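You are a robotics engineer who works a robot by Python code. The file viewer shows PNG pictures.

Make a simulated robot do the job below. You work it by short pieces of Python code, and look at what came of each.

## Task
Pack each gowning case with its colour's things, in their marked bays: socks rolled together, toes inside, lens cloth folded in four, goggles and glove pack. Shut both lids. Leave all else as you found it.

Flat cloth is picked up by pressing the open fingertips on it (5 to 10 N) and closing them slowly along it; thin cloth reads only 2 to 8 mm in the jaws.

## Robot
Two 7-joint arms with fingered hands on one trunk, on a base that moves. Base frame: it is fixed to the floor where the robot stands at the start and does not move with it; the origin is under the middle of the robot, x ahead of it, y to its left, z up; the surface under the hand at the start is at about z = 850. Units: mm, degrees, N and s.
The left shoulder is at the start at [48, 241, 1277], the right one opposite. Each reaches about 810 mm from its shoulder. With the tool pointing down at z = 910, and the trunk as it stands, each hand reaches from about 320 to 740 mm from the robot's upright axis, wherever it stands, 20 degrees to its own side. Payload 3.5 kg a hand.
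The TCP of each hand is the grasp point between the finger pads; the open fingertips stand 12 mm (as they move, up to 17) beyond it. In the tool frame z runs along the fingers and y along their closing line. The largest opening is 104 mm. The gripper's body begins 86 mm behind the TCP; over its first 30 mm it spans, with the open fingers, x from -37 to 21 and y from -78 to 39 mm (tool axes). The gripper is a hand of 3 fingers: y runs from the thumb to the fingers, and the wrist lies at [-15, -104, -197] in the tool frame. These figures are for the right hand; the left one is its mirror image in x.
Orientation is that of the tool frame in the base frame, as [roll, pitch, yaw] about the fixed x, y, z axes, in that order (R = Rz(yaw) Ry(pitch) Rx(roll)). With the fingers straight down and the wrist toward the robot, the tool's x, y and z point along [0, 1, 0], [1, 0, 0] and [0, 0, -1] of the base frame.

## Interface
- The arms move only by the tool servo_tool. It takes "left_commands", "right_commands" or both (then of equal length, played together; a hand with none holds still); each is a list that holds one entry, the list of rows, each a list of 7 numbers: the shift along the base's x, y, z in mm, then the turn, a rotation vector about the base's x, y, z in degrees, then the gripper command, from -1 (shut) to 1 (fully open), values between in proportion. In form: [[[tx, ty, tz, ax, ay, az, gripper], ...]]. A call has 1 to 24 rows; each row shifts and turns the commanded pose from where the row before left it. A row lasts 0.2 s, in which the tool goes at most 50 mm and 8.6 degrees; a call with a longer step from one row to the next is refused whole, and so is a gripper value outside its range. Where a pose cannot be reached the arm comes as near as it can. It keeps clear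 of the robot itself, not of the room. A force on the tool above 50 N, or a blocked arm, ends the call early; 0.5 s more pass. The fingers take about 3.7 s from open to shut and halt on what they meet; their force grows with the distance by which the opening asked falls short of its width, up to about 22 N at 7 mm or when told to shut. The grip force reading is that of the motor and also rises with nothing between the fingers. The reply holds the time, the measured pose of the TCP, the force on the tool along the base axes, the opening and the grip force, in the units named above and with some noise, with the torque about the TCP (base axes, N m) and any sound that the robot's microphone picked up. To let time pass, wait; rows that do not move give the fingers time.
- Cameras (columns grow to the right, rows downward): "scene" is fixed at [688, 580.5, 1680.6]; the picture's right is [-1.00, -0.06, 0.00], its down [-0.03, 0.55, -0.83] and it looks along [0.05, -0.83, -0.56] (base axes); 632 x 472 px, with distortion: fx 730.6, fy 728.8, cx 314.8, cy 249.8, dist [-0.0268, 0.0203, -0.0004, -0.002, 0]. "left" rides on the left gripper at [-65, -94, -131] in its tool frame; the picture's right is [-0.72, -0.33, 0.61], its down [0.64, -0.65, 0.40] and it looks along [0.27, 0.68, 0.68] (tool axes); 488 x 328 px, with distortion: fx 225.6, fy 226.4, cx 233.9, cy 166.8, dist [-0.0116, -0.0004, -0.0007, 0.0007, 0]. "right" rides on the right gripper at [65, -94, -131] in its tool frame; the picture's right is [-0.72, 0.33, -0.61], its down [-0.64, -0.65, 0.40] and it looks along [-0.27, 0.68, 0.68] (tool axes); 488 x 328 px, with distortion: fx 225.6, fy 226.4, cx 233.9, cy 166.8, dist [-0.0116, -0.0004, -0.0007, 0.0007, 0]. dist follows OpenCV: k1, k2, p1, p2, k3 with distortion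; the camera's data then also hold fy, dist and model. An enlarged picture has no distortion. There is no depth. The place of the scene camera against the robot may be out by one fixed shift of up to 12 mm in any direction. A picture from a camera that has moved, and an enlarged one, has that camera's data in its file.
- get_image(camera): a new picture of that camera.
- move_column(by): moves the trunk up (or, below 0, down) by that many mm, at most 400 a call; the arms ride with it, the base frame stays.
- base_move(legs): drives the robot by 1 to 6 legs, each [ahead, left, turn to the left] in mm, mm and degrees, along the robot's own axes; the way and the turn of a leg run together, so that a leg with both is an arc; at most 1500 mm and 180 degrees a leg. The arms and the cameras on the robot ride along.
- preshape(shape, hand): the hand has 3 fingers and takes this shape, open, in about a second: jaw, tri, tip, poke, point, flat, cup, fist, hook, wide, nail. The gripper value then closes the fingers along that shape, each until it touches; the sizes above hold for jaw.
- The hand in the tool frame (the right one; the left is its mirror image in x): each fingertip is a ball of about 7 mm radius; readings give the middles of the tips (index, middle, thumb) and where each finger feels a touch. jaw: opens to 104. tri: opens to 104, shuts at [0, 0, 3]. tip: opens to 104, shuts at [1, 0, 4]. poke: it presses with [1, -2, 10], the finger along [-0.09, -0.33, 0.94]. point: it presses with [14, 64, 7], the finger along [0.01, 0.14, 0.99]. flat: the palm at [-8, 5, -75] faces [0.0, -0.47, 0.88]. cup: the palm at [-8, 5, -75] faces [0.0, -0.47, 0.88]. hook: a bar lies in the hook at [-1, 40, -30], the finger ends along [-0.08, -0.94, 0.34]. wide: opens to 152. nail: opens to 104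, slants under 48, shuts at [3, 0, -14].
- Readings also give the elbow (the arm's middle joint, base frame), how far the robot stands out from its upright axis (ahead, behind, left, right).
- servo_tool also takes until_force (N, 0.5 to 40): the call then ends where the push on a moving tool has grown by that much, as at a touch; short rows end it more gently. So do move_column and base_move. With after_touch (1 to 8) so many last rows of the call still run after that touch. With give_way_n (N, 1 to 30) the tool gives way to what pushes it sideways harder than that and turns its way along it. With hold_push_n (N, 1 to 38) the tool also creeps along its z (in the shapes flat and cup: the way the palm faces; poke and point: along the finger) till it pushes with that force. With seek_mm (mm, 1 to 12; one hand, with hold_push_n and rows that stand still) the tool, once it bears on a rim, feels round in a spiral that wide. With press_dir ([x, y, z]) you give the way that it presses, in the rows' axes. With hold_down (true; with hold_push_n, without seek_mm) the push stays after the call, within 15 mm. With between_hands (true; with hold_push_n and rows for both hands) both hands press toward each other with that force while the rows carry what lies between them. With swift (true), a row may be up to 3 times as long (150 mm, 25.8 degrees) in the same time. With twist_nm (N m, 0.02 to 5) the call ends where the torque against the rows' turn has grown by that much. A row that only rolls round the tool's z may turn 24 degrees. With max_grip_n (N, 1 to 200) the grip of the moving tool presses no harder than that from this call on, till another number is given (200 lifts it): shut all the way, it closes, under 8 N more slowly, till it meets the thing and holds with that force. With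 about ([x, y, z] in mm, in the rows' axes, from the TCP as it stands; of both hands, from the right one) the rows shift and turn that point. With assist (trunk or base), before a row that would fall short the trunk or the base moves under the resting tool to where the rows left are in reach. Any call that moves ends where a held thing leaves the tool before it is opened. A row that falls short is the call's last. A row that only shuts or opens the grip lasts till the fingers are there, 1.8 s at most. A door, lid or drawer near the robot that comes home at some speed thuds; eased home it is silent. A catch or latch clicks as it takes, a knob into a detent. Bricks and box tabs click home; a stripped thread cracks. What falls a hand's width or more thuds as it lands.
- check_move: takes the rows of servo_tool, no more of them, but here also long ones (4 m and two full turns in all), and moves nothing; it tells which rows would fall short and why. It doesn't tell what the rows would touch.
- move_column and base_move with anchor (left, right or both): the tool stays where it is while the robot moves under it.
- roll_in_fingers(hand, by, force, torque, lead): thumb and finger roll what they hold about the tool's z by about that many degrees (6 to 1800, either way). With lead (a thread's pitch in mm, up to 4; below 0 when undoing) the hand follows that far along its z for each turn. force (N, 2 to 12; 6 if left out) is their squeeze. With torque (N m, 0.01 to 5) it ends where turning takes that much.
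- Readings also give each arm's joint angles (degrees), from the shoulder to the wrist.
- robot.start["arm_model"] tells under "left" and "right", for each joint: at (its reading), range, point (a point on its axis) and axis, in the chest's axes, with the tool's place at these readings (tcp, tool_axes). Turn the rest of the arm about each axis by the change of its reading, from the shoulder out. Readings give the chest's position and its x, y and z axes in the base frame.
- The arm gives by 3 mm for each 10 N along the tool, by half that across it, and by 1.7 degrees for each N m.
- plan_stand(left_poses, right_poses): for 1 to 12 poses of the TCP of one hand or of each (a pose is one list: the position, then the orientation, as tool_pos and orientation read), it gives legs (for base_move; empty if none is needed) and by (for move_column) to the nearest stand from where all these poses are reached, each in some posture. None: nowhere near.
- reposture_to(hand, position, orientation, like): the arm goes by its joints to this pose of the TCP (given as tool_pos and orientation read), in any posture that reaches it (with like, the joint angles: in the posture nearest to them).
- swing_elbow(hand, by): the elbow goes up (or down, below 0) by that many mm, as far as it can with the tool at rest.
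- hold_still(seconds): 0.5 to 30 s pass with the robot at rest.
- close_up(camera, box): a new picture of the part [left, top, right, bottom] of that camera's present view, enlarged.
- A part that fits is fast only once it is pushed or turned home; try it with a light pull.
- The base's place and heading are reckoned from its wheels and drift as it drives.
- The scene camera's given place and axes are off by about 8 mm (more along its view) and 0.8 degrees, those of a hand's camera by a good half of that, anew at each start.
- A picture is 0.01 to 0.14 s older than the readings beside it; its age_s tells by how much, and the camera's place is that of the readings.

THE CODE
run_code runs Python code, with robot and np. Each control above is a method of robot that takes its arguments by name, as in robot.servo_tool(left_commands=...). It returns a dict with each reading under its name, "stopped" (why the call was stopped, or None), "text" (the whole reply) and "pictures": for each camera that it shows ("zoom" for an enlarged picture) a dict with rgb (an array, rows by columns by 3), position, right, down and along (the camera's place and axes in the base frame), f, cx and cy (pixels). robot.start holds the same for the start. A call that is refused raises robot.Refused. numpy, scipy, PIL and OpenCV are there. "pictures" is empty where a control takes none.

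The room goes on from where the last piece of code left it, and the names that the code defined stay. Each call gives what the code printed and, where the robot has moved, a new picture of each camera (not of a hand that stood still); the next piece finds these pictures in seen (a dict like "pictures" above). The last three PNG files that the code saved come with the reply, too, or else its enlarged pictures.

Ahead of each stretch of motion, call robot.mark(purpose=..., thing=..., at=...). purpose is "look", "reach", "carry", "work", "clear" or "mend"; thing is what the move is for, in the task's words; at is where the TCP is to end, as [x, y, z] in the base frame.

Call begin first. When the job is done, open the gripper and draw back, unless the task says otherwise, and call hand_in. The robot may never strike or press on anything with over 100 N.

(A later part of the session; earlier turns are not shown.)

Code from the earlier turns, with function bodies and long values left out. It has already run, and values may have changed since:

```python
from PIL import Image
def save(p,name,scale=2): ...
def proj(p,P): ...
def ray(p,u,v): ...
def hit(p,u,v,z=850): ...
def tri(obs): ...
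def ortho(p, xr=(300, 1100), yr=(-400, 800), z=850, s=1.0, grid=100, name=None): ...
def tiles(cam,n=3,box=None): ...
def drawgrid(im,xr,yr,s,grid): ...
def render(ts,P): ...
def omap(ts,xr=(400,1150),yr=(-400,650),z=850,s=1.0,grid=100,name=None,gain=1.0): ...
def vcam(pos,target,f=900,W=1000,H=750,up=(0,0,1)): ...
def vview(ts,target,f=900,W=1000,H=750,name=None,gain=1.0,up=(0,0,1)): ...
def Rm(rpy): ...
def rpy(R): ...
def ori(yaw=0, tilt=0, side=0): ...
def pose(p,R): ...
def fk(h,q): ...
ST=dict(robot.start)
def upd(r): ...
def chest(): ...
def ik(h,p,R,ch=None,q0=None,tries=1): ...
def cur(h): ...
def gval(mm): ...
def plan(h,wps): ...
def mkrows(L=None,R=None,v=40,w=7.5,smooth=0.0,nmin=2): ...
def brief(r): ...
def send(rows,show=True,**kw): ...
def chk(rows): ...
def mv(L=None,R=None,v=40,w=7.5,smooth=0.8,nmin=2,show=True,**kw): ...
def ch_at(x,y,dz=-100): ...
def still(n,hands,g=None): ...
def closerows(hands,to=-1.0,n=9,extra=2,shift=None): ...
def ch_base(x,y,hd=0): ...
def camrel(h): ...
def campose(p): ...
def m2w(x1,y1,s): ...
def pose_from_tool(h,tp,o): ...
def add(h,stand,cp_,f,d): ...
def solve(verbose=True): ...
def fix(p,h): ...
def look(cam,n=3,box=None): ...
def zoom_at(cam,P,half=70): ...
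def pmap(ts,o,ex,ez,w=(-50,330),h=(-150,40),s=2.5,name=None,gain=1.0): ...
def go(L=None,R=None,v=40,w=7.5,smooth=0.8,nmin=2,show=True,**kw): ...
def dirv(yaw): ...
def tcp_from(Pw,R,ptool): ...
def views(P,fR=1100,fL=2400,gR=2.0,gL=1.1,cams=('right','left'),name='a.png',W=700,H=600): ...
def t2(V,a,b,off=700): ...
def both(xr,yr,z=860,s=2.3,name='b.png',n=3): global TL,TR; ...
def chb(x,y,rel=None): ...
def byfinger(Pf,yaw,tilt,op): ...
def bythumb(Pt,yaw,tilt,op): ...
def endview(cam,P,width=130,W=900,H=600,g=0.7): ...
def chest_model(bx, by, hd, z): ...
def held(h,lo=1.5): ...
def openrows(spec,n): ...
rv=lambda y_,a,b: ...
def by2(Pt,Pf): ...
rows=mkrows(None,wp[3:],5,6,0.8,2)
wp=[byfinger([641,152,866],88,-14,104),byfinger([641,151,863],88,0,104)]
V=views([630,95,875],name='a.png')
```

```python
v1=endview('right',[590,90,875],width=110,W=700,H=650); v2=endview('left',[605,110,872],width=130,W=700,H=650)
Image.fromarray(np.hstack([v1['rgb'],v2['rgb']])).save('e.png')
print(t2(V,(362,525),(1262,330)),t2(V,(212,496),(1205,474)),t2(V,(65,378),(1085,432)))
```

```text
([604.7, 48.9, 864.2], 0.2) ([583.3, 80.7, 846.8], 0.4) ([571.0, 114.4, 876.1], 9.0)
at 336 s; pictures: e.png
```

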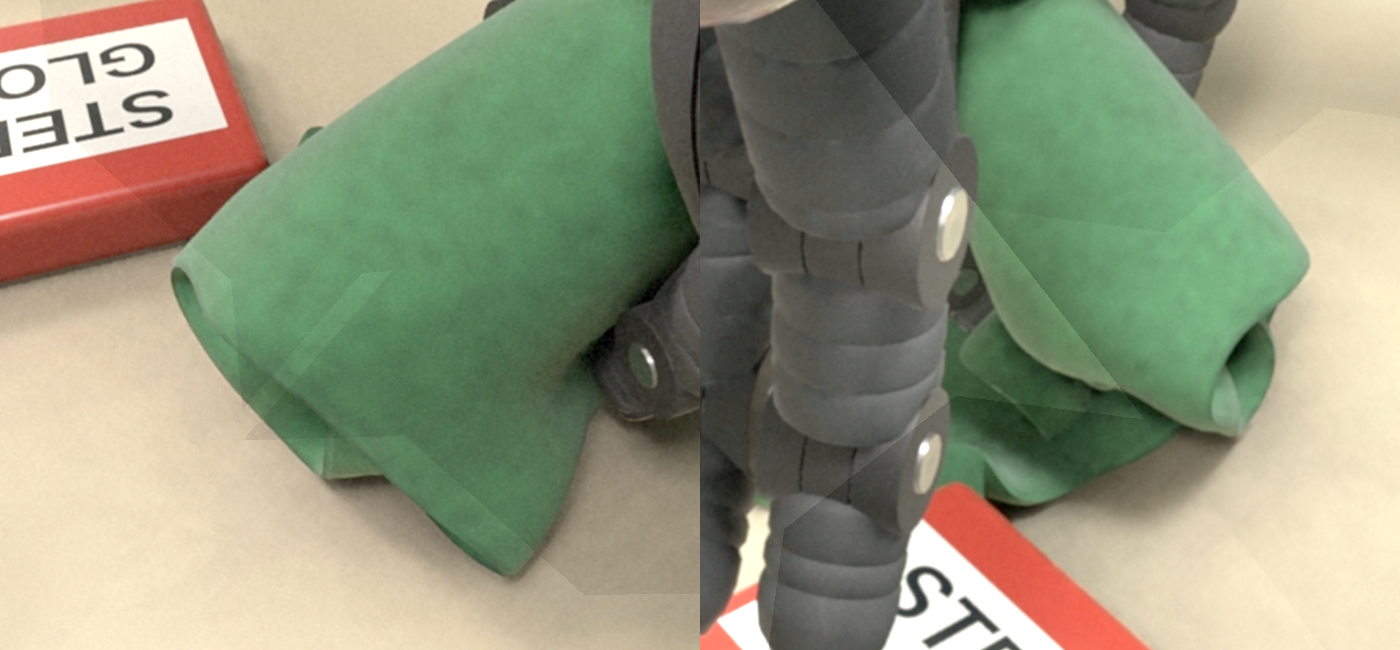

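```python
q0=ST['right_joint angles']
for bx,by,cz in [(238,267,1132),(245,267,1132),(250,230,1132),(245,200,1132),(255,181,1132),(245,290,1160),(250,267,1205)]:
    ch=chest_model(bx,by,0,cz)
    for yaw,t in [(0,17),(8,17),(12,12)]:
        e,q,el=ik('right',np.array([1040,127,872.]),ori(yaw,t),ch,np.array([30,30,-40,40,80,-50,-10.]))
        print(bx,by,cz,yaw,t,np.round(e,1),np.round(q),np.round(el))
print(ST['stands out'],ST['trunk travel left (down, up)'])
```

```text
238 267 1132 0 17 0.0 [ 81.   5. -52.  35.  22. -43.  34.] [ 616.   25. 1039.]
238 267 1132 8 17 0.0 [ 81.   6. -50.  34.  33. -39.  19.] [ 616.   16. 1040.]
238 267 1132 12 12 1.9 [ 90.  -1. -55.  12.  55. -36.  -3.] [ 625.   55. 1083.]
245 267 1132 0 17 0.0 [ 78.   6. -49.  41.  19. -47.  34.] [ 619.   16. 1028.]
245 267 1132 8 17 0.0 [ 78.   8. -48.  40.  30. -42.  20.] [ 619.    6. 1028.]
245 267 1132 12 12 0.0 [ 85.   4. -54.  26.  47. -41.   7.] [ 630.   26. 1062.]
250 230 1132 0 17 0.0 [ 79.   2. -51.  39.  17. -48.  39.] [ 626.    1. 1031.]
250 230 1132 8 17 0.0 [ 78.   4. -49.  40.  25. -44.  26.] [ 625.  -11. 1029.]
250 230 1132 12 12 0.0 [ 86.   1. -55.  26.  43. -41.  12.] [ 634.    8. 1062.]
245 200 1132 0 17 0.0 [ 84.  -4. -59.  27.  21. -42.  42.] [ 624.    7. 1056.]
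245 200 1132 8 17 0.0 [ 83.  -2. -55.  29.  28. -39.  28.] [ 625.   -8. 1050.]
245 200 1132 12 12 4.6 [ 89.  -8. -52.  12.  42. -36.   8.] [ 627.   22. 1083.]
255 181 1132 0 17 0.0 [ 82.  -5. -57.  32.  17. -46.  45.] [ 631.  -11. 1046.]
255 181 1132 8 17 0.0 [ 81.  -2. -53.  35.  23. -43.  32.] [ 631.  -26. 1039.]
255 181 1132 12 12 0.3 [ 90.  -9. -61.  12.  48. -37.  13.] [ 635.   12. 1083.]
245 290 1160 0 17 0.0 [ 78.   5. -53.  29.  25. -37.  31.] [ 612.   47. 1064.]
245 290 1160 8 17 0.0 [ 79.   6. -52.  27.  39. -33.  13.] [ 613.   40. 1067.]
245 290 1160 12 12 6.7 [ 84.   1. -45.  11.  50. -33.  -8.] [ 620.   67. 1097.]
250 267 1205 0 17 14.5 [ 77.  -4. -54.  11.  23. -24.  33.] [ 601.   69. 1112.]
250 267 1205 8 17 15.2 [ 76.  -2. -48.  11.  37. -21.   8.] [ 602.   59. 1112.]
250 267 1205 12 12 24.6 [ 77.  -1. -48.  11.  46. -26.  -2.] [ 605.   55. 1118.]
[570.0, 240.0, 450.0, 440.0] [-299.0, 455.0]
at 336 s; pictures: none, as the robot has not moved
```

```python
robot.mark(purpose='carry',thing='green socks',at=[1040,127,872])
r=go(R=[([642,88,900],ori(86,0),None),([680,90,960],ori(65,3),None)],L=[([476,238,975],ori(-48),None),([500,250,1005],ori(-46),None)],v=18,w=6)
held('right',9)
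V=views(list(cur('right')[0]+[0,0,5]),name='a.png')
```

```text
t=338.6 stop=None
  L p=[499.1, 250.8, 1004.6] o=[-180.0, 0.0, 43.8] F=[-0.2, -0.4, -0.3] open=48.4 gf=0.1 q=[54, 32, -45, 139, 53, -97, 33]
  R p=[679.9, 90.1, 960.0] o=[176.6, -0.1, 154.9] F=[-0.6, -0.4, -1.0] open=17.6 gf=11.1 q=[72, 33, -62, 88, 81, -63, -18] | left joints allow a turn about the tool's z of: [220.0, -110.0] | right joints allow a turn about the tool's z of: [190.0, -70.0] | robot x, y, heading: [129.3, 181.2, 0.0] | chest position: [174.4, 179.0, 1206.1]
at 339 s; pictures: scene, right, left, a.png
```

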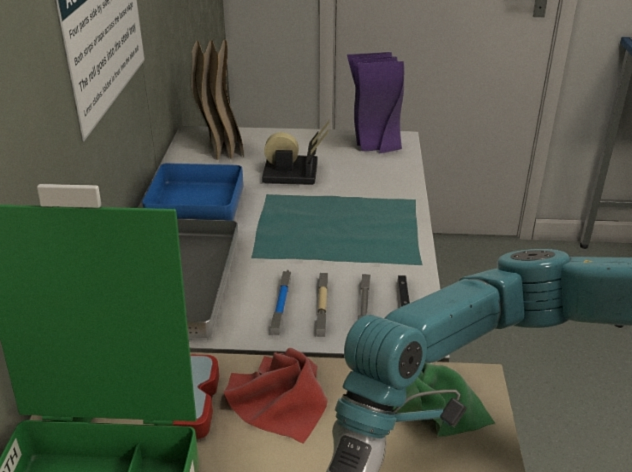

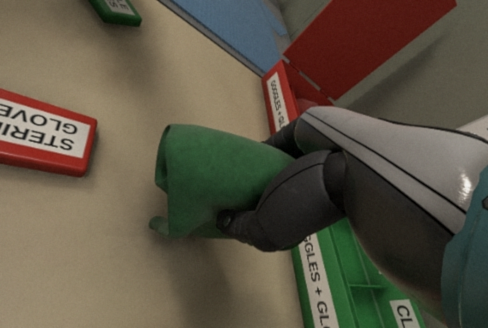

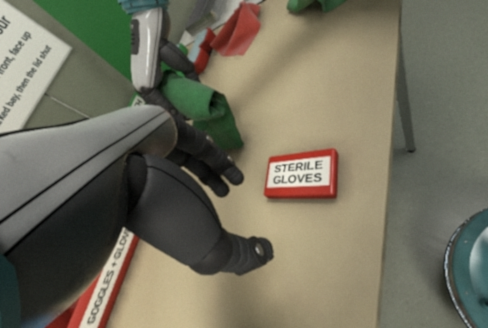

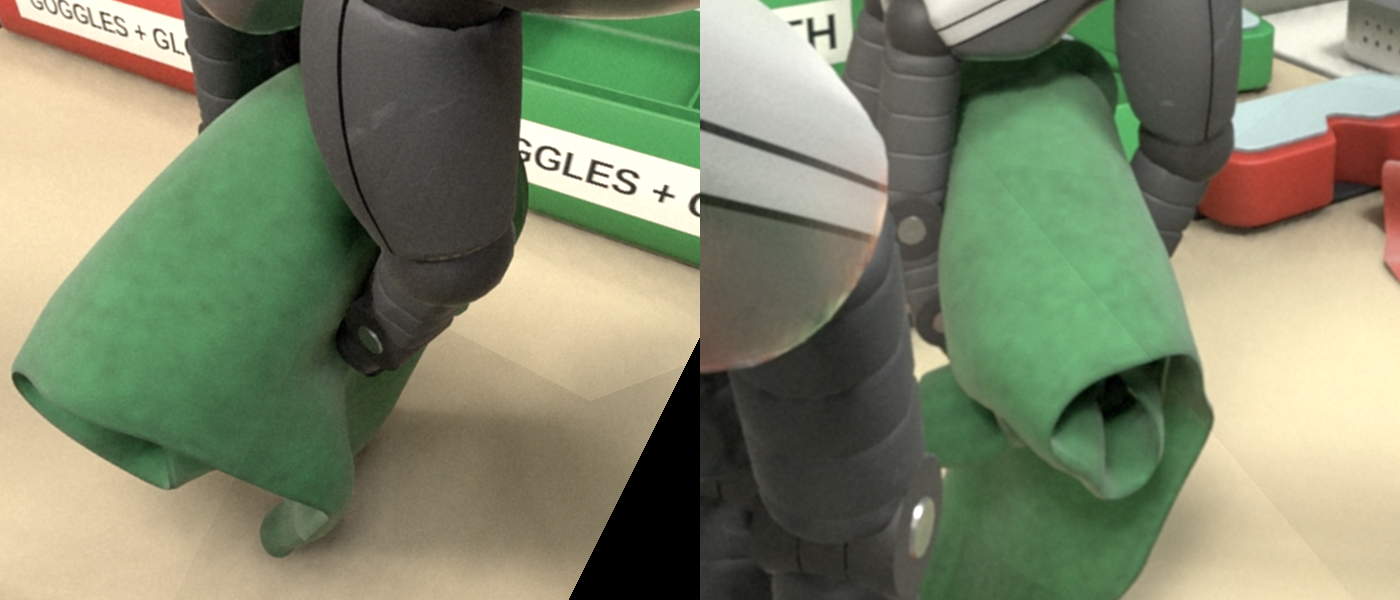

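```python
r=go(R=[([800,105,1030],ori(35,10),None),([925,116,1075],ori(8,17),None)],v=32,w=7)
held('right',9)
r=upd(robot.base_move(legs=[[117,10,0]])); brief(r)
r=upd(robot.move_column(by=-73)); brief(r)
held('right',9)
both((860,1160),(-20,300),z=925,s=2.0)
```

```text
Traceback (most recent call last):
  File "code110", line 1, in <module>
    r=go(R=[([800,105,1030],ori(35,10),None),([925,116,1075],ori(8,17),None)],v=32,w=7)
  File "code22", line 7, in go
    if 'every row is in reach' not in c['text']: raise Exception(c['text'])
                                                 ^^^^^^^^^^^^^^^^^^^^^^^^^^
Exception: right hand would fall short: row 10 (row 10: the arm is stretched; short by 16.0 mm and 3.0 degrees; the last pose is in reach with the trunk moved by -100.0 mm; with assist the robot looks for a place from which the rows are in reach)
right fingertips at the last pose, as now bent (base frame): [[937.0, 124.0, 1076.0], [942.0, 107.0, 1076.0], [915.0, 113.0, 1071.0]]
at 339 s; pictures: scene
```

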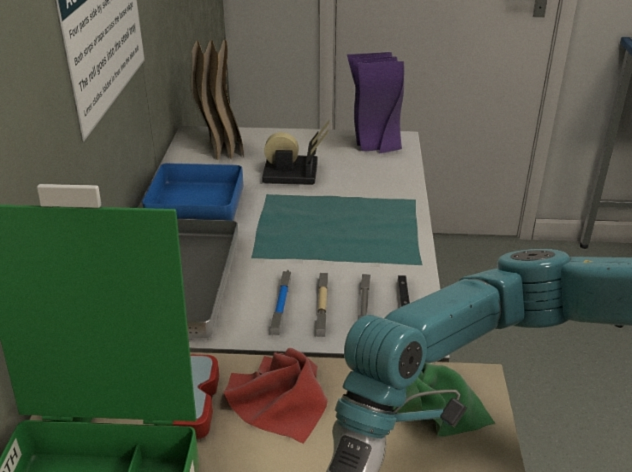

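```python
r=go(R=[([780,103,1030],ori(35,10),None),([885,116,1085],ori(8,17),None)],v=32,w=7)
held('right',9)
r=upd(robot.base_move(legs=[[117,10,0]])); brief(r)
r=upd(robot.move_column(by=-73)); brief(r)
held('right',9)
both((860,1160),(-20,300),z=925,s=2.0)
```

```text
t=341.3 stop=None
  L p=[499.1, 250.5, 1004.5] o=[-180.0, 0.0, 43.8] F=[0.0, -0.6, -0.6] open=48.4 gf=0.2 q=[54, 32, -45, 139, 53, -97, 33]
  R p=[884.9, 116.1, 1084.6] o=[163.4, -0.2, 98.0] F=[-1.6, 1.8, -0.4] open=14.2 gf=11.0 q=[91, 4, -63, 45, 40, -56, 33] | right joints allow a turn about the tool's z of: [40.0, -30.0] | robot x, y, heading: [129.3, 181.2, -0.1] | chest position: [174.5, 178.8, 1206.1]
t=345.9 stop=None
  L p=[616.9, 259.9, 1004.5] o=[-180.0, 0.0, 43.8] F=[0.3, -0.3, -0.4] open=48.4 gf=0.0 q=[54, 32, -45, 139, 53, -97, 32]
  R p=[1002.2, 125.3, 1085.0] o=[163.2, -0.1, 98.0] F=[-1.3, 1.2, -0.7] open=14.2 gf=11.2 q=[91, 4, -63, 45, 40, -56, 33] | robot x, y, heading: [244.8, 190.8, -0.5] | chest position: [291.8, 188.3, 1206.2]
t=347.4 stop=None
  L p=[617.8, 259.8, 932.4] o=[179.9, -0.1, 43.8] F=[0.7, -0.4, -0.5] open=48.4 gf=0.0 q=[59, 32, -47, 143, 53, -99, 37]
  R p=[1002.1, 124.7, 1014.0] o=[163.3, -0.2, 98.1] F=[-1.1, 0.4, -0.7] open=14.2 gf=11.4 q=[82, 0, -36, 58, 18, -69, 24] | robot x, y, heading: [244.8, 190.8, -0.5] | chest position: [315.5, 188.2, 1133.2]
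at 349 s; pictures: scene, right, left, b.png
```

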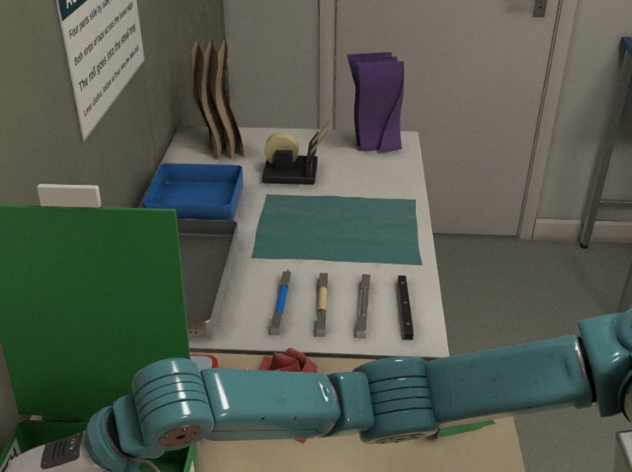

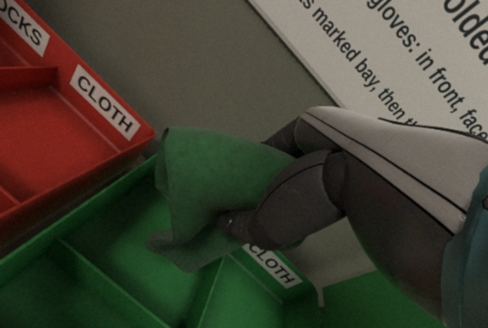

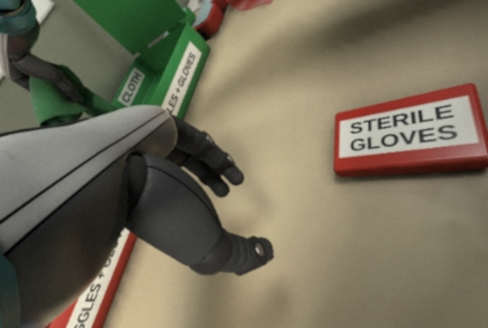

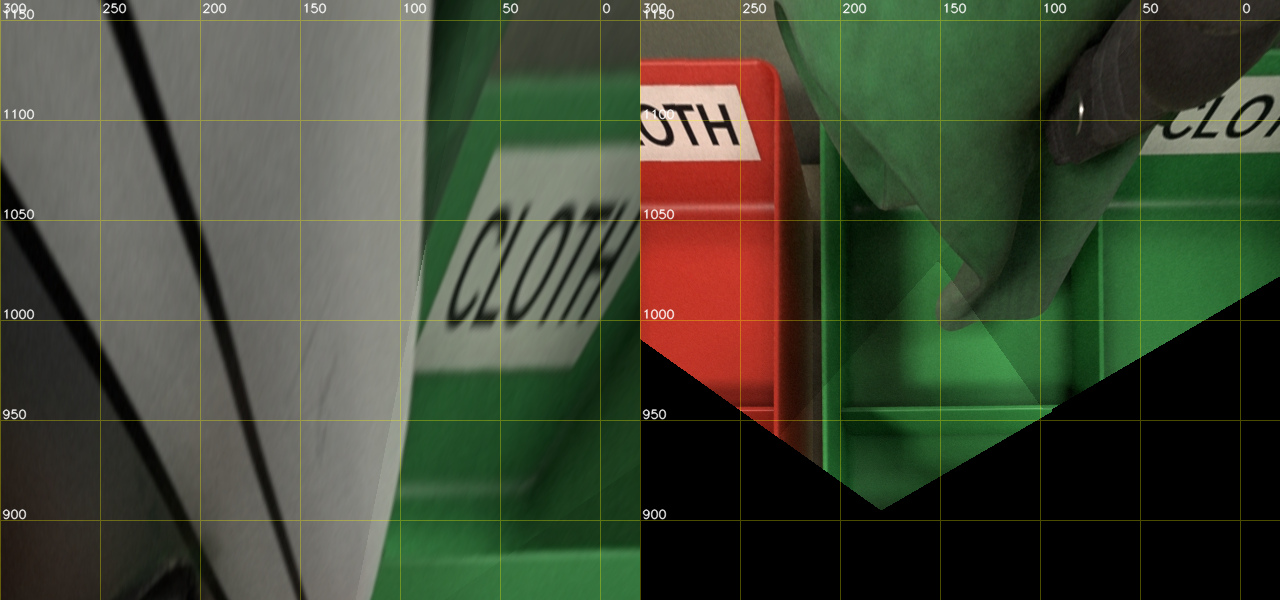

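```python
robot.mark(purpose='carry',thing='green socks',at=[1024,126,874])
r=go(R=[([1055,126,990],ori(6,24),None),([1062,126,935],ori(5,24),None),([1046,126,905],ori(4,20),None)],v=16,w=6)
held('right',9)
v1=endview('right',[1050,150,880],width=190,W=800,H=650); v2=endview('left',[1040,140,900],width=220,W=600,H=650)
Image.fromarray(np.hstack([v1['rgb'],v2['rgb']])).save('e.png')
```

```text
t=351.4 stop=None
  L p=[618.1, 259.7, 931.4] o=[-180.0, 0.0, 43.8] F=[0.1, -0.6, -0.3] open=48.4 gf=0.0 q=[59, 32, -47, 143, 52, -99, 37]
  R p=[1046.8, 125.8, 902.5] o=[160.0, 0.1, 94.0] F=[-1.2, 1.8, -0.1] open=14.2 gf=11.0 q=[87, -1, -68, 31, 29, -40, 43] | right joints allow a turn about the tool's z of: [20.0, -20.0] | robot x, y, heading: [244.9, 190.8, -0.5] | chest position: [316.2, 188.1, 1133.5]
at 351 s; pictures: scene, right, e.png
```

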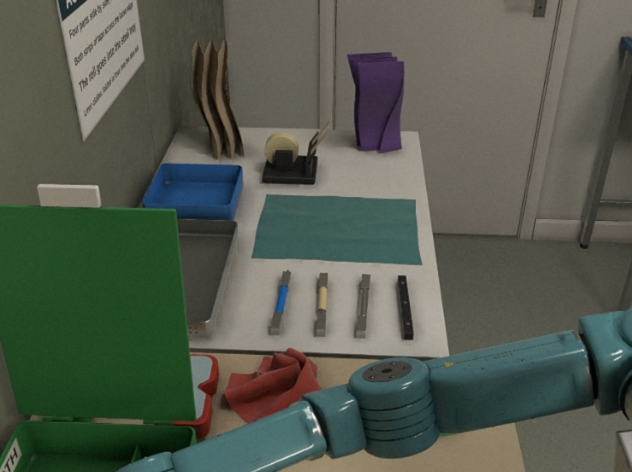

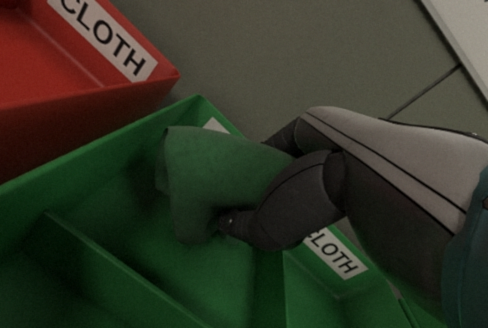

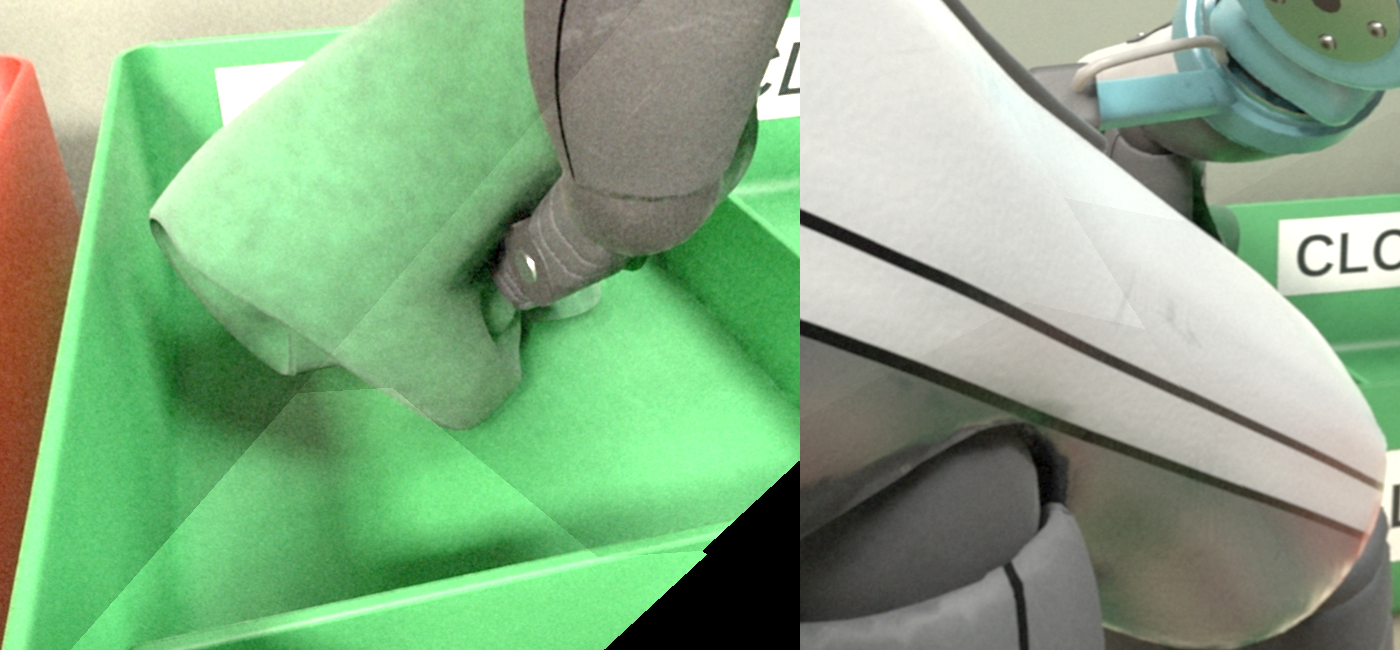

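```python
r=go(R=[([1036,126,885],ori(3,14),None),([1030,126,873],ori(2,10),None)],v=10,w=5)
robot.mark(purpose='clear',thing='green socks',at=[1010,126,975])
r=send(openrows({'right':(84,[12,0,12],rv(2,10,15))},13))
r=go(R=[([1040,126,925],ori(2,18),None),([1015,126,975],ori(2,12),None)],v=16,w=6)
v1=endview('right',[1050,130,875],width=200,W=900,H=700)
Image.fromarray(v1['rgb']).save('e.png')
```

```text
t=352.7 stop=None
  L p=[618.1, 260.0, 931.4] o=[-180.0, 0.0, 43.8] F=[-0.2, -0.1, -0.5] open=48.4 gf=0.1 q=[59, 32, -47, 143, 53, -99, 37]
  R p=[1030.3, 126.8, 876.0] o=[168.9, 0.1, 92.4] F=[-0.5, 1.0, 0.2] open=14.2 gf=11.0 q=[91, -11, -65, 9, 40, -39, 28] | right joints allow a turn about the tool's z of: [0.0, -10.0] | robot x, y, heading: [244.9, 190.8, -0.5] | chest position: [316.5, 188.4, 1132.6]
t=355.8 stop=None
  L p=[618.1, 259.8, 931.4] o=[-180.0, 0.0, 43.8] F=[0.1, -0.3, -0.1] open=48.4 gf=0.1 q=[59, 32, -46, 144, 53, -99, 37]
  R p=[1041.9, 126.4, 887.6] o=[164.0, -0.1, 92.0] F=[-1.1, 1.5, -0.9] open=86.0 gf=0.1 q=[90, -5, -76, 22, 40, -39, 41] | right joints allow a turn about the tool's z of: [0.0, -10.0] | robot x, y, heading: [244.9, 190.8, -0.5] | chest position: [316.5, 188.2, 1132.4]
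t=357.8 stop=None
  L p=[618.1, 259.8, 931.4] o=[-180.0, 0.0, 43.8] F=[-0.1, -0.5, -0.1] open=48.4 gf=0.1 q=[59, 32, -47, 143, 52, -99, 37]
  R p=[1015.1, 125.6, 975.2] o=[168.0, 0.2, 91.9] F=[-0.2, 1.1, -0.7] open=86.1 gf=0.0 q=[98, 3, -77, 43, 46, -58, 44] | right joints allow a turn about the tool's z of: [30.0, -30.0] | robot x, y, heading: [244.9, 190.8, -0.5] | chest position: [316.2, 188.2, 1133.3]
at 358 s; pictures: scene, right, e.png
```

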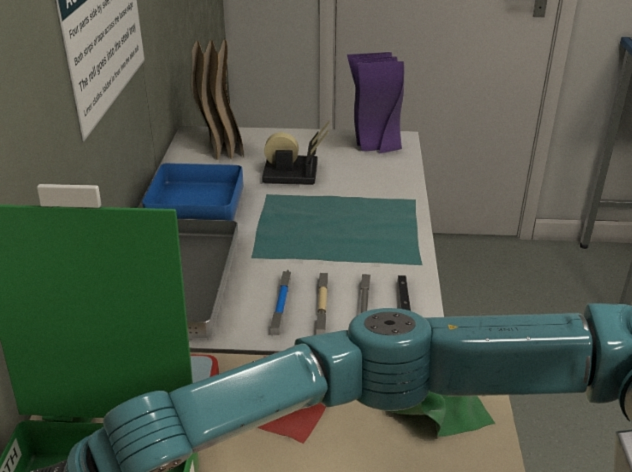

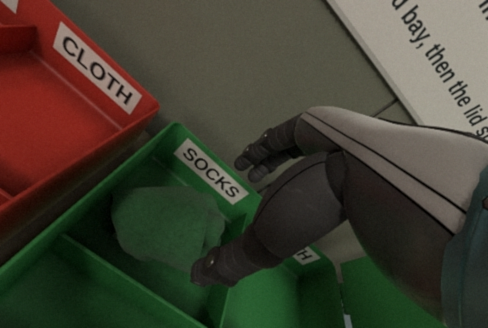

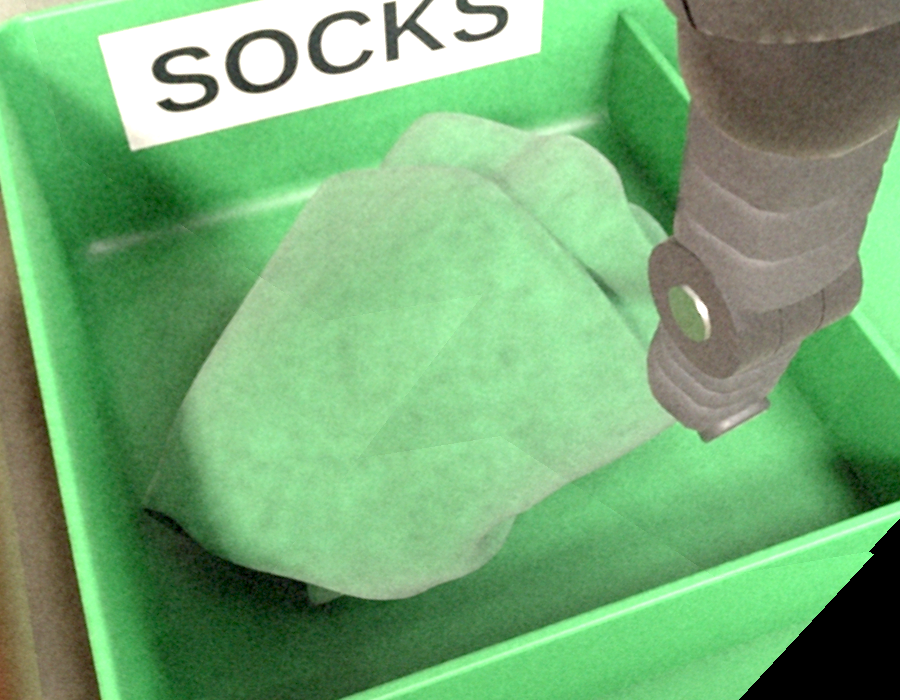

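```python
vA=v1
r=go(R=[([900,70,1005],ori(2,10),None)],v=35,w=6)
vB=endview('right',[1050,130,875],width=200,W=900,H=700)
Image.fromarray(np.hstack([vA['rgb'],vB['rgb']])).save('e.png')
r=go(R=[([770,10,1000],ori(0,3),60)],v=35,w=6)
vC=endview('right',[1040,300,900],width=520,W=1200,H=600)
Image.fromarray(vC['rgb']).save('e2.png')
```

```text
t=359.2 stop=None
  L p=[618.1, 259.9, 931.4] o=[-180.0, 0.0, 43.8] F=[0.1, -0.5, -0.1] open=48.4 gf=0.1 q=[59, 32, -47, 143, 52, -99, 37]
  R p=[899.7, 70.5, 1004.3] o=[169.7, -0.2, 92.2] F=[-0.4, 0.8, -0.6] open=86.1 gf=0.0 q=[97, 29, -75, 92, 47, -77, 60] | right joints allow a turn about the tool's z of: [100.0, -100.0] | robot x, y, heading: [244.9, 190.8, -0.5] | chest position: [316.2, 188.2, 1133.4]
t=360.8 stop=None
  L p=[618.2, 259.8, 931.3] o=[-180.0, 0.0, 43.8] F=[0.5, -0.8, -0.6] open=48.4 gf=0.1 q=[59, 32, -47, 143, 52, -99, 37]
  R p=[770.0, 10.0, 1000.4] o=[177.0, 0.1, 89.9] F=[0.4, 0.7, -0.2] open=63.4 gf=0.3 q=[98, 47, -73, 122, 57, -90, 70] | right joints allow a turn about the tool's z of: [130.0, -210.0] | robot x, y, heading: [244.9, 190.8, -0.5] | chest position: [316.3, 188.3, 1133.4]
at 361 s; pictures: scene, right, e.png, e2.png
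```

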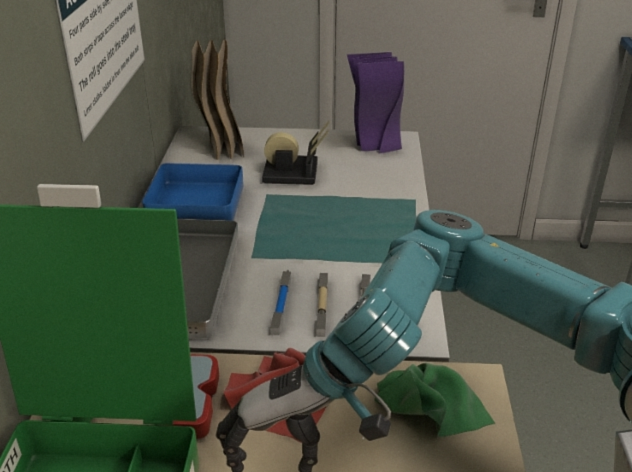

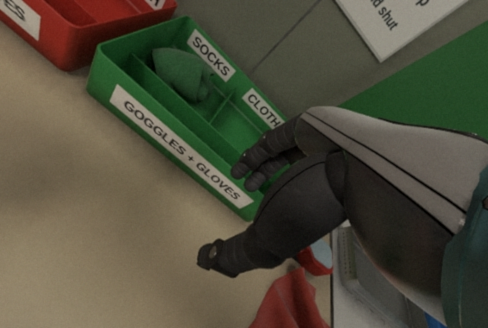

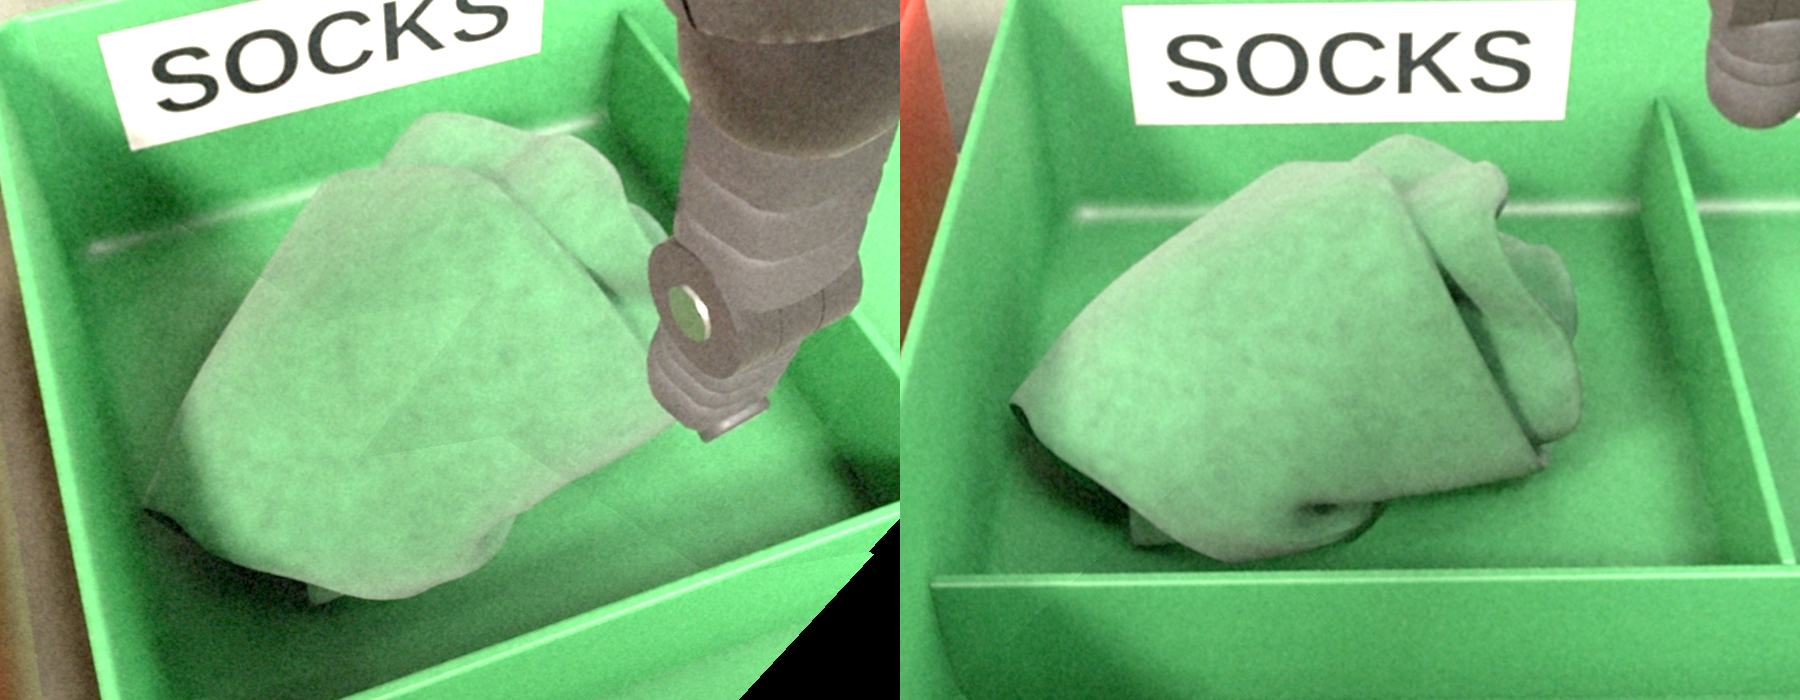

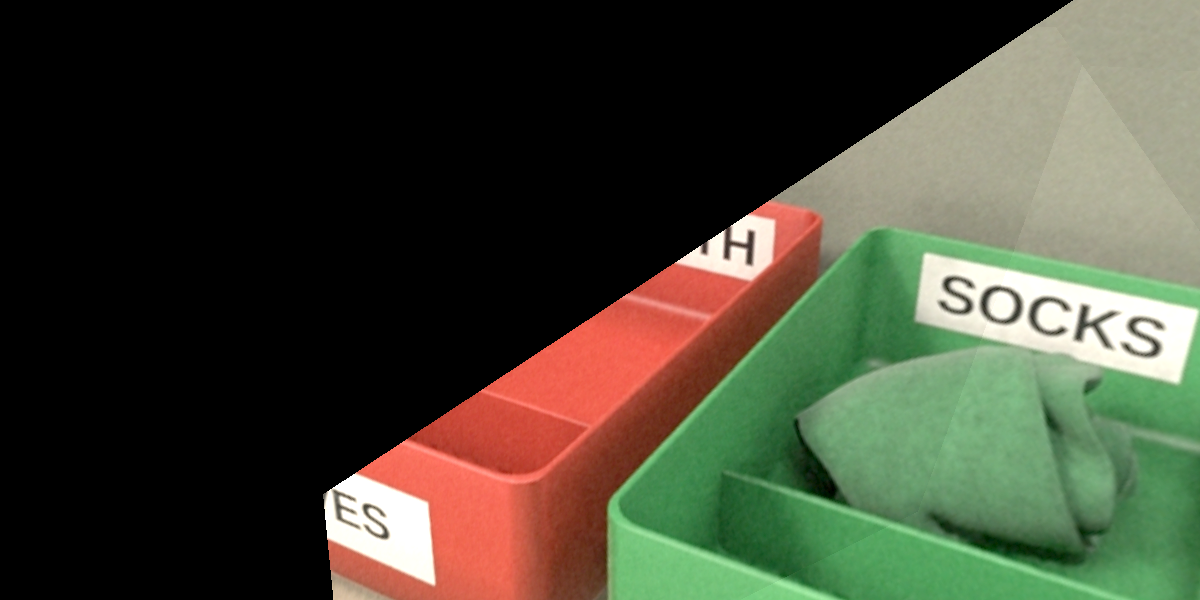

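```python
def tt(*obs):
    X,res=tri(list(obs)); return X.round(1).tolist(),np.round(res,1)
print('tip',tt((vA,145,510),(vB,1012-900,403),(vC,797,420)))
print('top notch',tt((vA,498,182),(vB,1388-900,178),(vC,1030,358)))
print('heel',tt((vA,575,137),(vB,1495-900,166),(vC,1100,375)))
print('back corner',tt((vB,1545-900,462),(vC,1090,555)))
print('rim', tt((vA,8,15),(vC,878,230)))
p=robot.close_up(camera='scene',box=[365,345,505,450])['pictures']['zoom']; Image.fromarray(p['rgb']).resize((1100,825)).save('g.png')
v=endview('right',[780,-200,870],width=300,W=900,H=700); Image.fromarray(v['rgb']).save('e.png')
```

```text
tip ([1030.2, 201.9, 877.3], array([0.6, 0.3, 0.9]))
top notch ([1046.8, 122.5, 923.4], array([2.3, 0.6, 2.8]))
heel ([1060.3, 99.9, 916.6], array([2.3, 0.7, 3. ]))
back corner ([1028.6, 88.2, 860.2], array([1.1, 1.1]))
rim ([1126.5, 204.5, 925.1], array([4.3, 4.3]))
at 361 s; pictures: g.png, e.png
```

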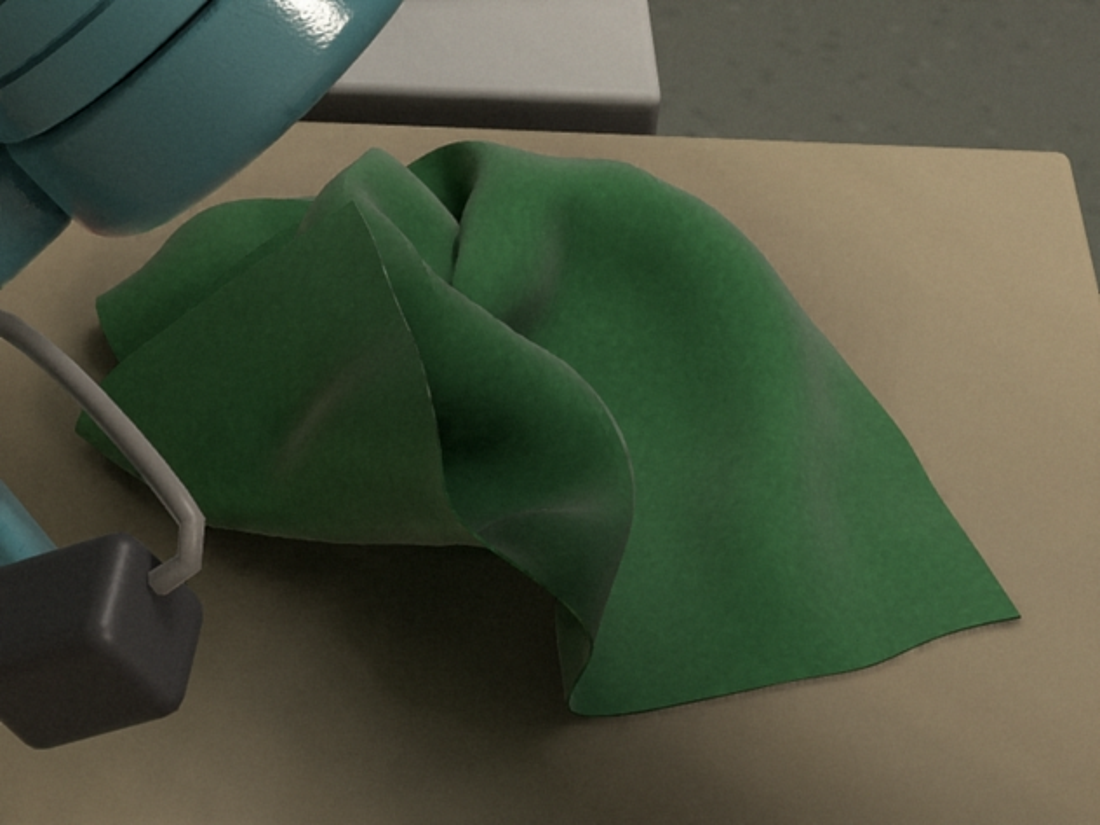

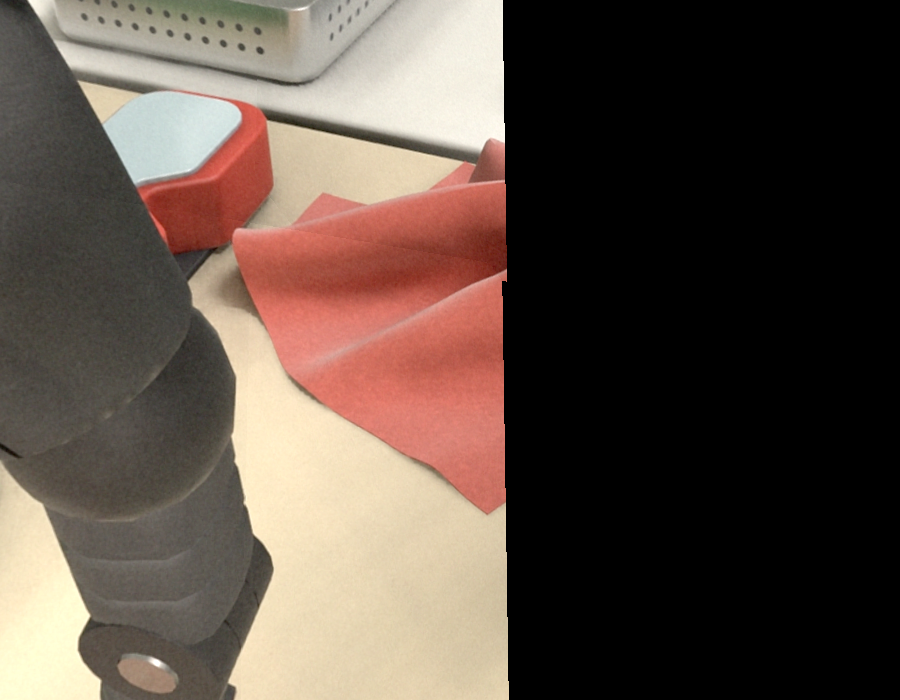

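```python
robot.mark(purpose='reach',thing='green lens cloth',at=[565,-230,915])
r=upd(robot.move_column(by=73)); brief(r)
r=upd(robot.base_move(legs=[[-175,-310,0]])); brief(r)
p=robot.close_up(camera='scene',box=[365,345,505,450])['pictures']['zoom']; Image.fromarray(p['rgb']).resize((1100,825)).save('g.png')
V=views([555,-235,880],name='a.png')
```

```text
t=362.2 stop=None
  L p=[618.3, 259.5, 1003.5] o=[-179.9, 0.0, 43.8] F=[0.1, -0.3, -0.7] open=48.4 gf=0.1 q=[56, 33, -48, 139, 53, -95, 34]
  R p=[770.5, 9.8, 1072.5] o=[177.2, 0.1, 89.9] F=[-0.7, 0.3, -0.1] open=61.5 gf=0.1 q=[74, 38, -49, 116, 46, -102, 56] | robot x, y, heading: [244.9, 190.8, -0.5] | chest position: [292.6, 188.2, 1207.0]
t=364.9 stop=None
  L p=[441.7, -48.3, 1004.6] o=[-180.0, 0.0, 43.9] F=[0.5, -0.5, -0.3] open=48.4 gf=0.0 q=[57, 33, -48, 139, 53, -95, 34]
  R p=[593.9, -297.9, 1073.4] o=[177.1, 0.1, 90.0] F=[0.2, 0.0, 0.1] open=61.5 gf=0.0 q=[74, 38, -49, 116, 46, -102, 56] | robot x, y, heading: [73.0, -120.9, 0.1] | chest position: [115.8, -119.9, 1207.1]
at 365 s; pictures: scene, right, left, g.png, a.png
```

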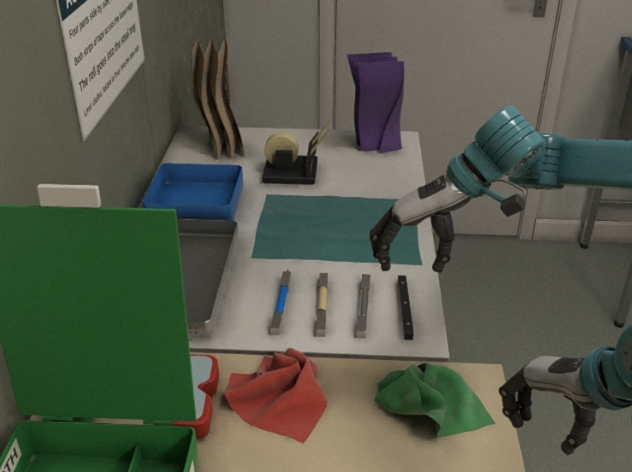

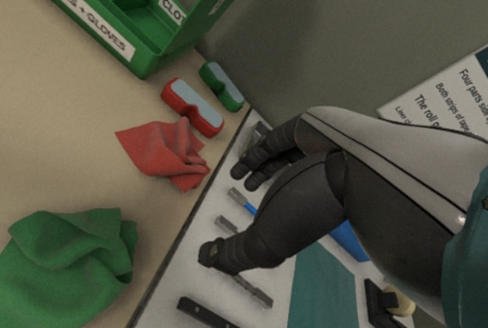

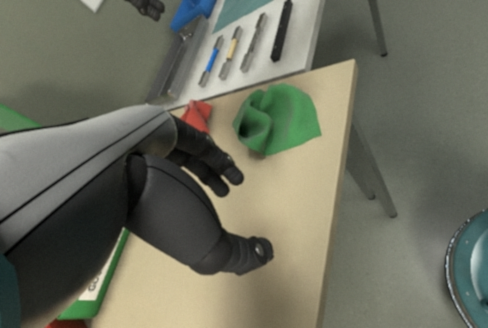

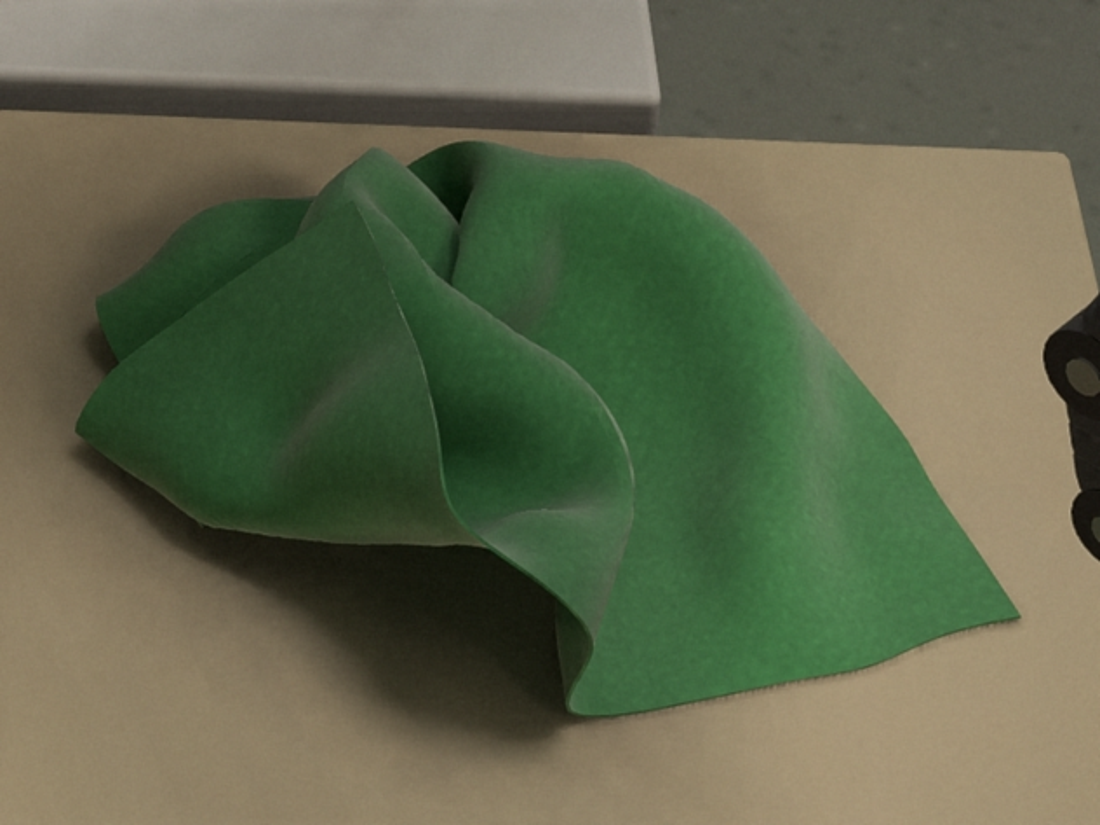

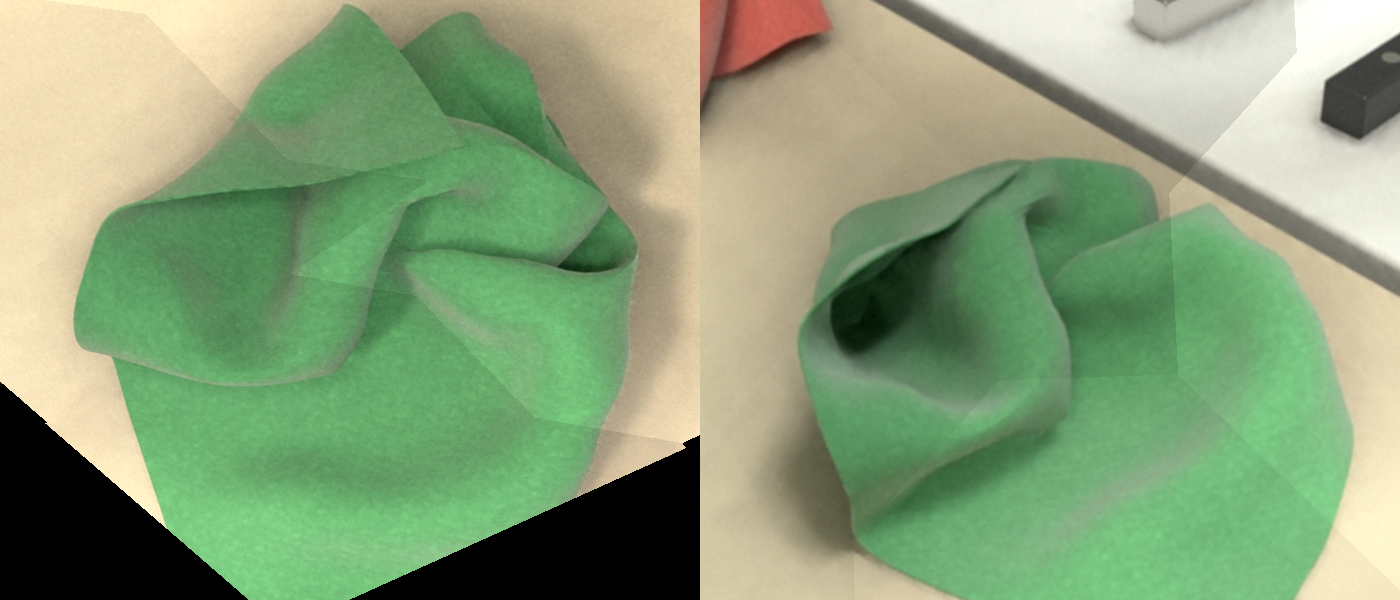

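```python
S=robot.close_up(camera='scene',box=[365,345,505,450])['pictures']['zoom']; print(S['rgb'].shape, S['f'],S['cx'],S['cy'])
try:
    S=fix(S,'scene')
except Exception as e: print('nofix',e)
k=S['rgb'].shape[1]/1100
def sc(u,v): return (S,u*k,v*k)
R_,L_=V['right'],V['left']
print('B',tt((R_,462,147),(L_,1028-700,163)),tt((R_,462,147),sc(353,201)),tt((R_,462,147),(L_,1028-700,163),sc(353,201)))
print('tip far',tt((R_,345,4),sc(76,430)))
print('fold',tt((L_,858-700,550),sc(572,710)))
print('top of S',tt((R_,110,212),(L_,100,335)),tt((R_,110,212),sc(590,640)))
print('A',hit(S,1020*k,617*k,852))
def ep(pa,uva,pb,curve):
    # point on a polyline in view pb that matches the ray from view pa
    best=None
    c=np.array(curve,float)
    for i in range(len(c)-1):
        for t in np.linspace(0,1,40):
            uv=c[i]*(1-t)+c[i+1]*t
            X,res=tri([(pa,*uva),(pb,*uv)])
            if best is None or max(res)<best[0]: best=(max(res),X)
    return best[1].round(1),round(best[0],2)
cs=np.array([(353,201),(385,275),(415,345),(435,420),(445,490),(475,540),(560,600),(592,645)])*k
for uv in [(400,163),(340,180),(280,190),(200,198),(150,203)]: print(uv,ep(R_,uv,S,cs))
cs=np.array([(353,201),(296,236),(200,300),(115,365),(76,430)])*k
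for uv in [(440,110),(410,60),(380,25)]: print(uv,ep(R_,uv,S,cs))
```

```text
(472, 632, 3) 3250.8 -221.7 -425.3
B ([590.7, -262.7, 889.0], array([1.1, 1.1])) ([588.9, -263.2, 895.1], array([1., 1.])) ([589.4, -262.6, 892.6], array([0.8, 2.9, 2.7]))
tip far ([643.1, -237.2, 854.7], array([0.5, 0.5]))
fold ([548.6, -169.2, 850.6], array([3.3, 3.3]))
top of S ([577.4, -178.0, 888.5], array([0.5, 0.5])) ([563.7, -171.7, 881.0], array([15.9, 15.9]))
A [ 460.9 -201.   852. ]
(400, 163) (array([ 585. , -248. ,  893.5]), np.float64(0.01))
(340, 180) (array([ 581.4, -233.6,  893.4]), np.float64(0.01))
(280, 190) (array([ 579. , -219.5,  895.1]), np.float64(0.02))
(200, 198) (array([ 577.2, -200.8,  897. ]), np.float64(0.01))
(150, 203) (array([ 576.6, -189. ,  896.3]), np.float64(0.04))
(440, 110) (array([ 598. , -258.2,  893.2]), np.float64(0.02))
(410, 60) (array([ 615.3, -252.3,  881.7]), np.float64(0.04))
(380, 25) (array([ 627.4, -245.4,  875.5]), np.float64(0.03))
at 365 s; pictures: 1816_zoom.png
```

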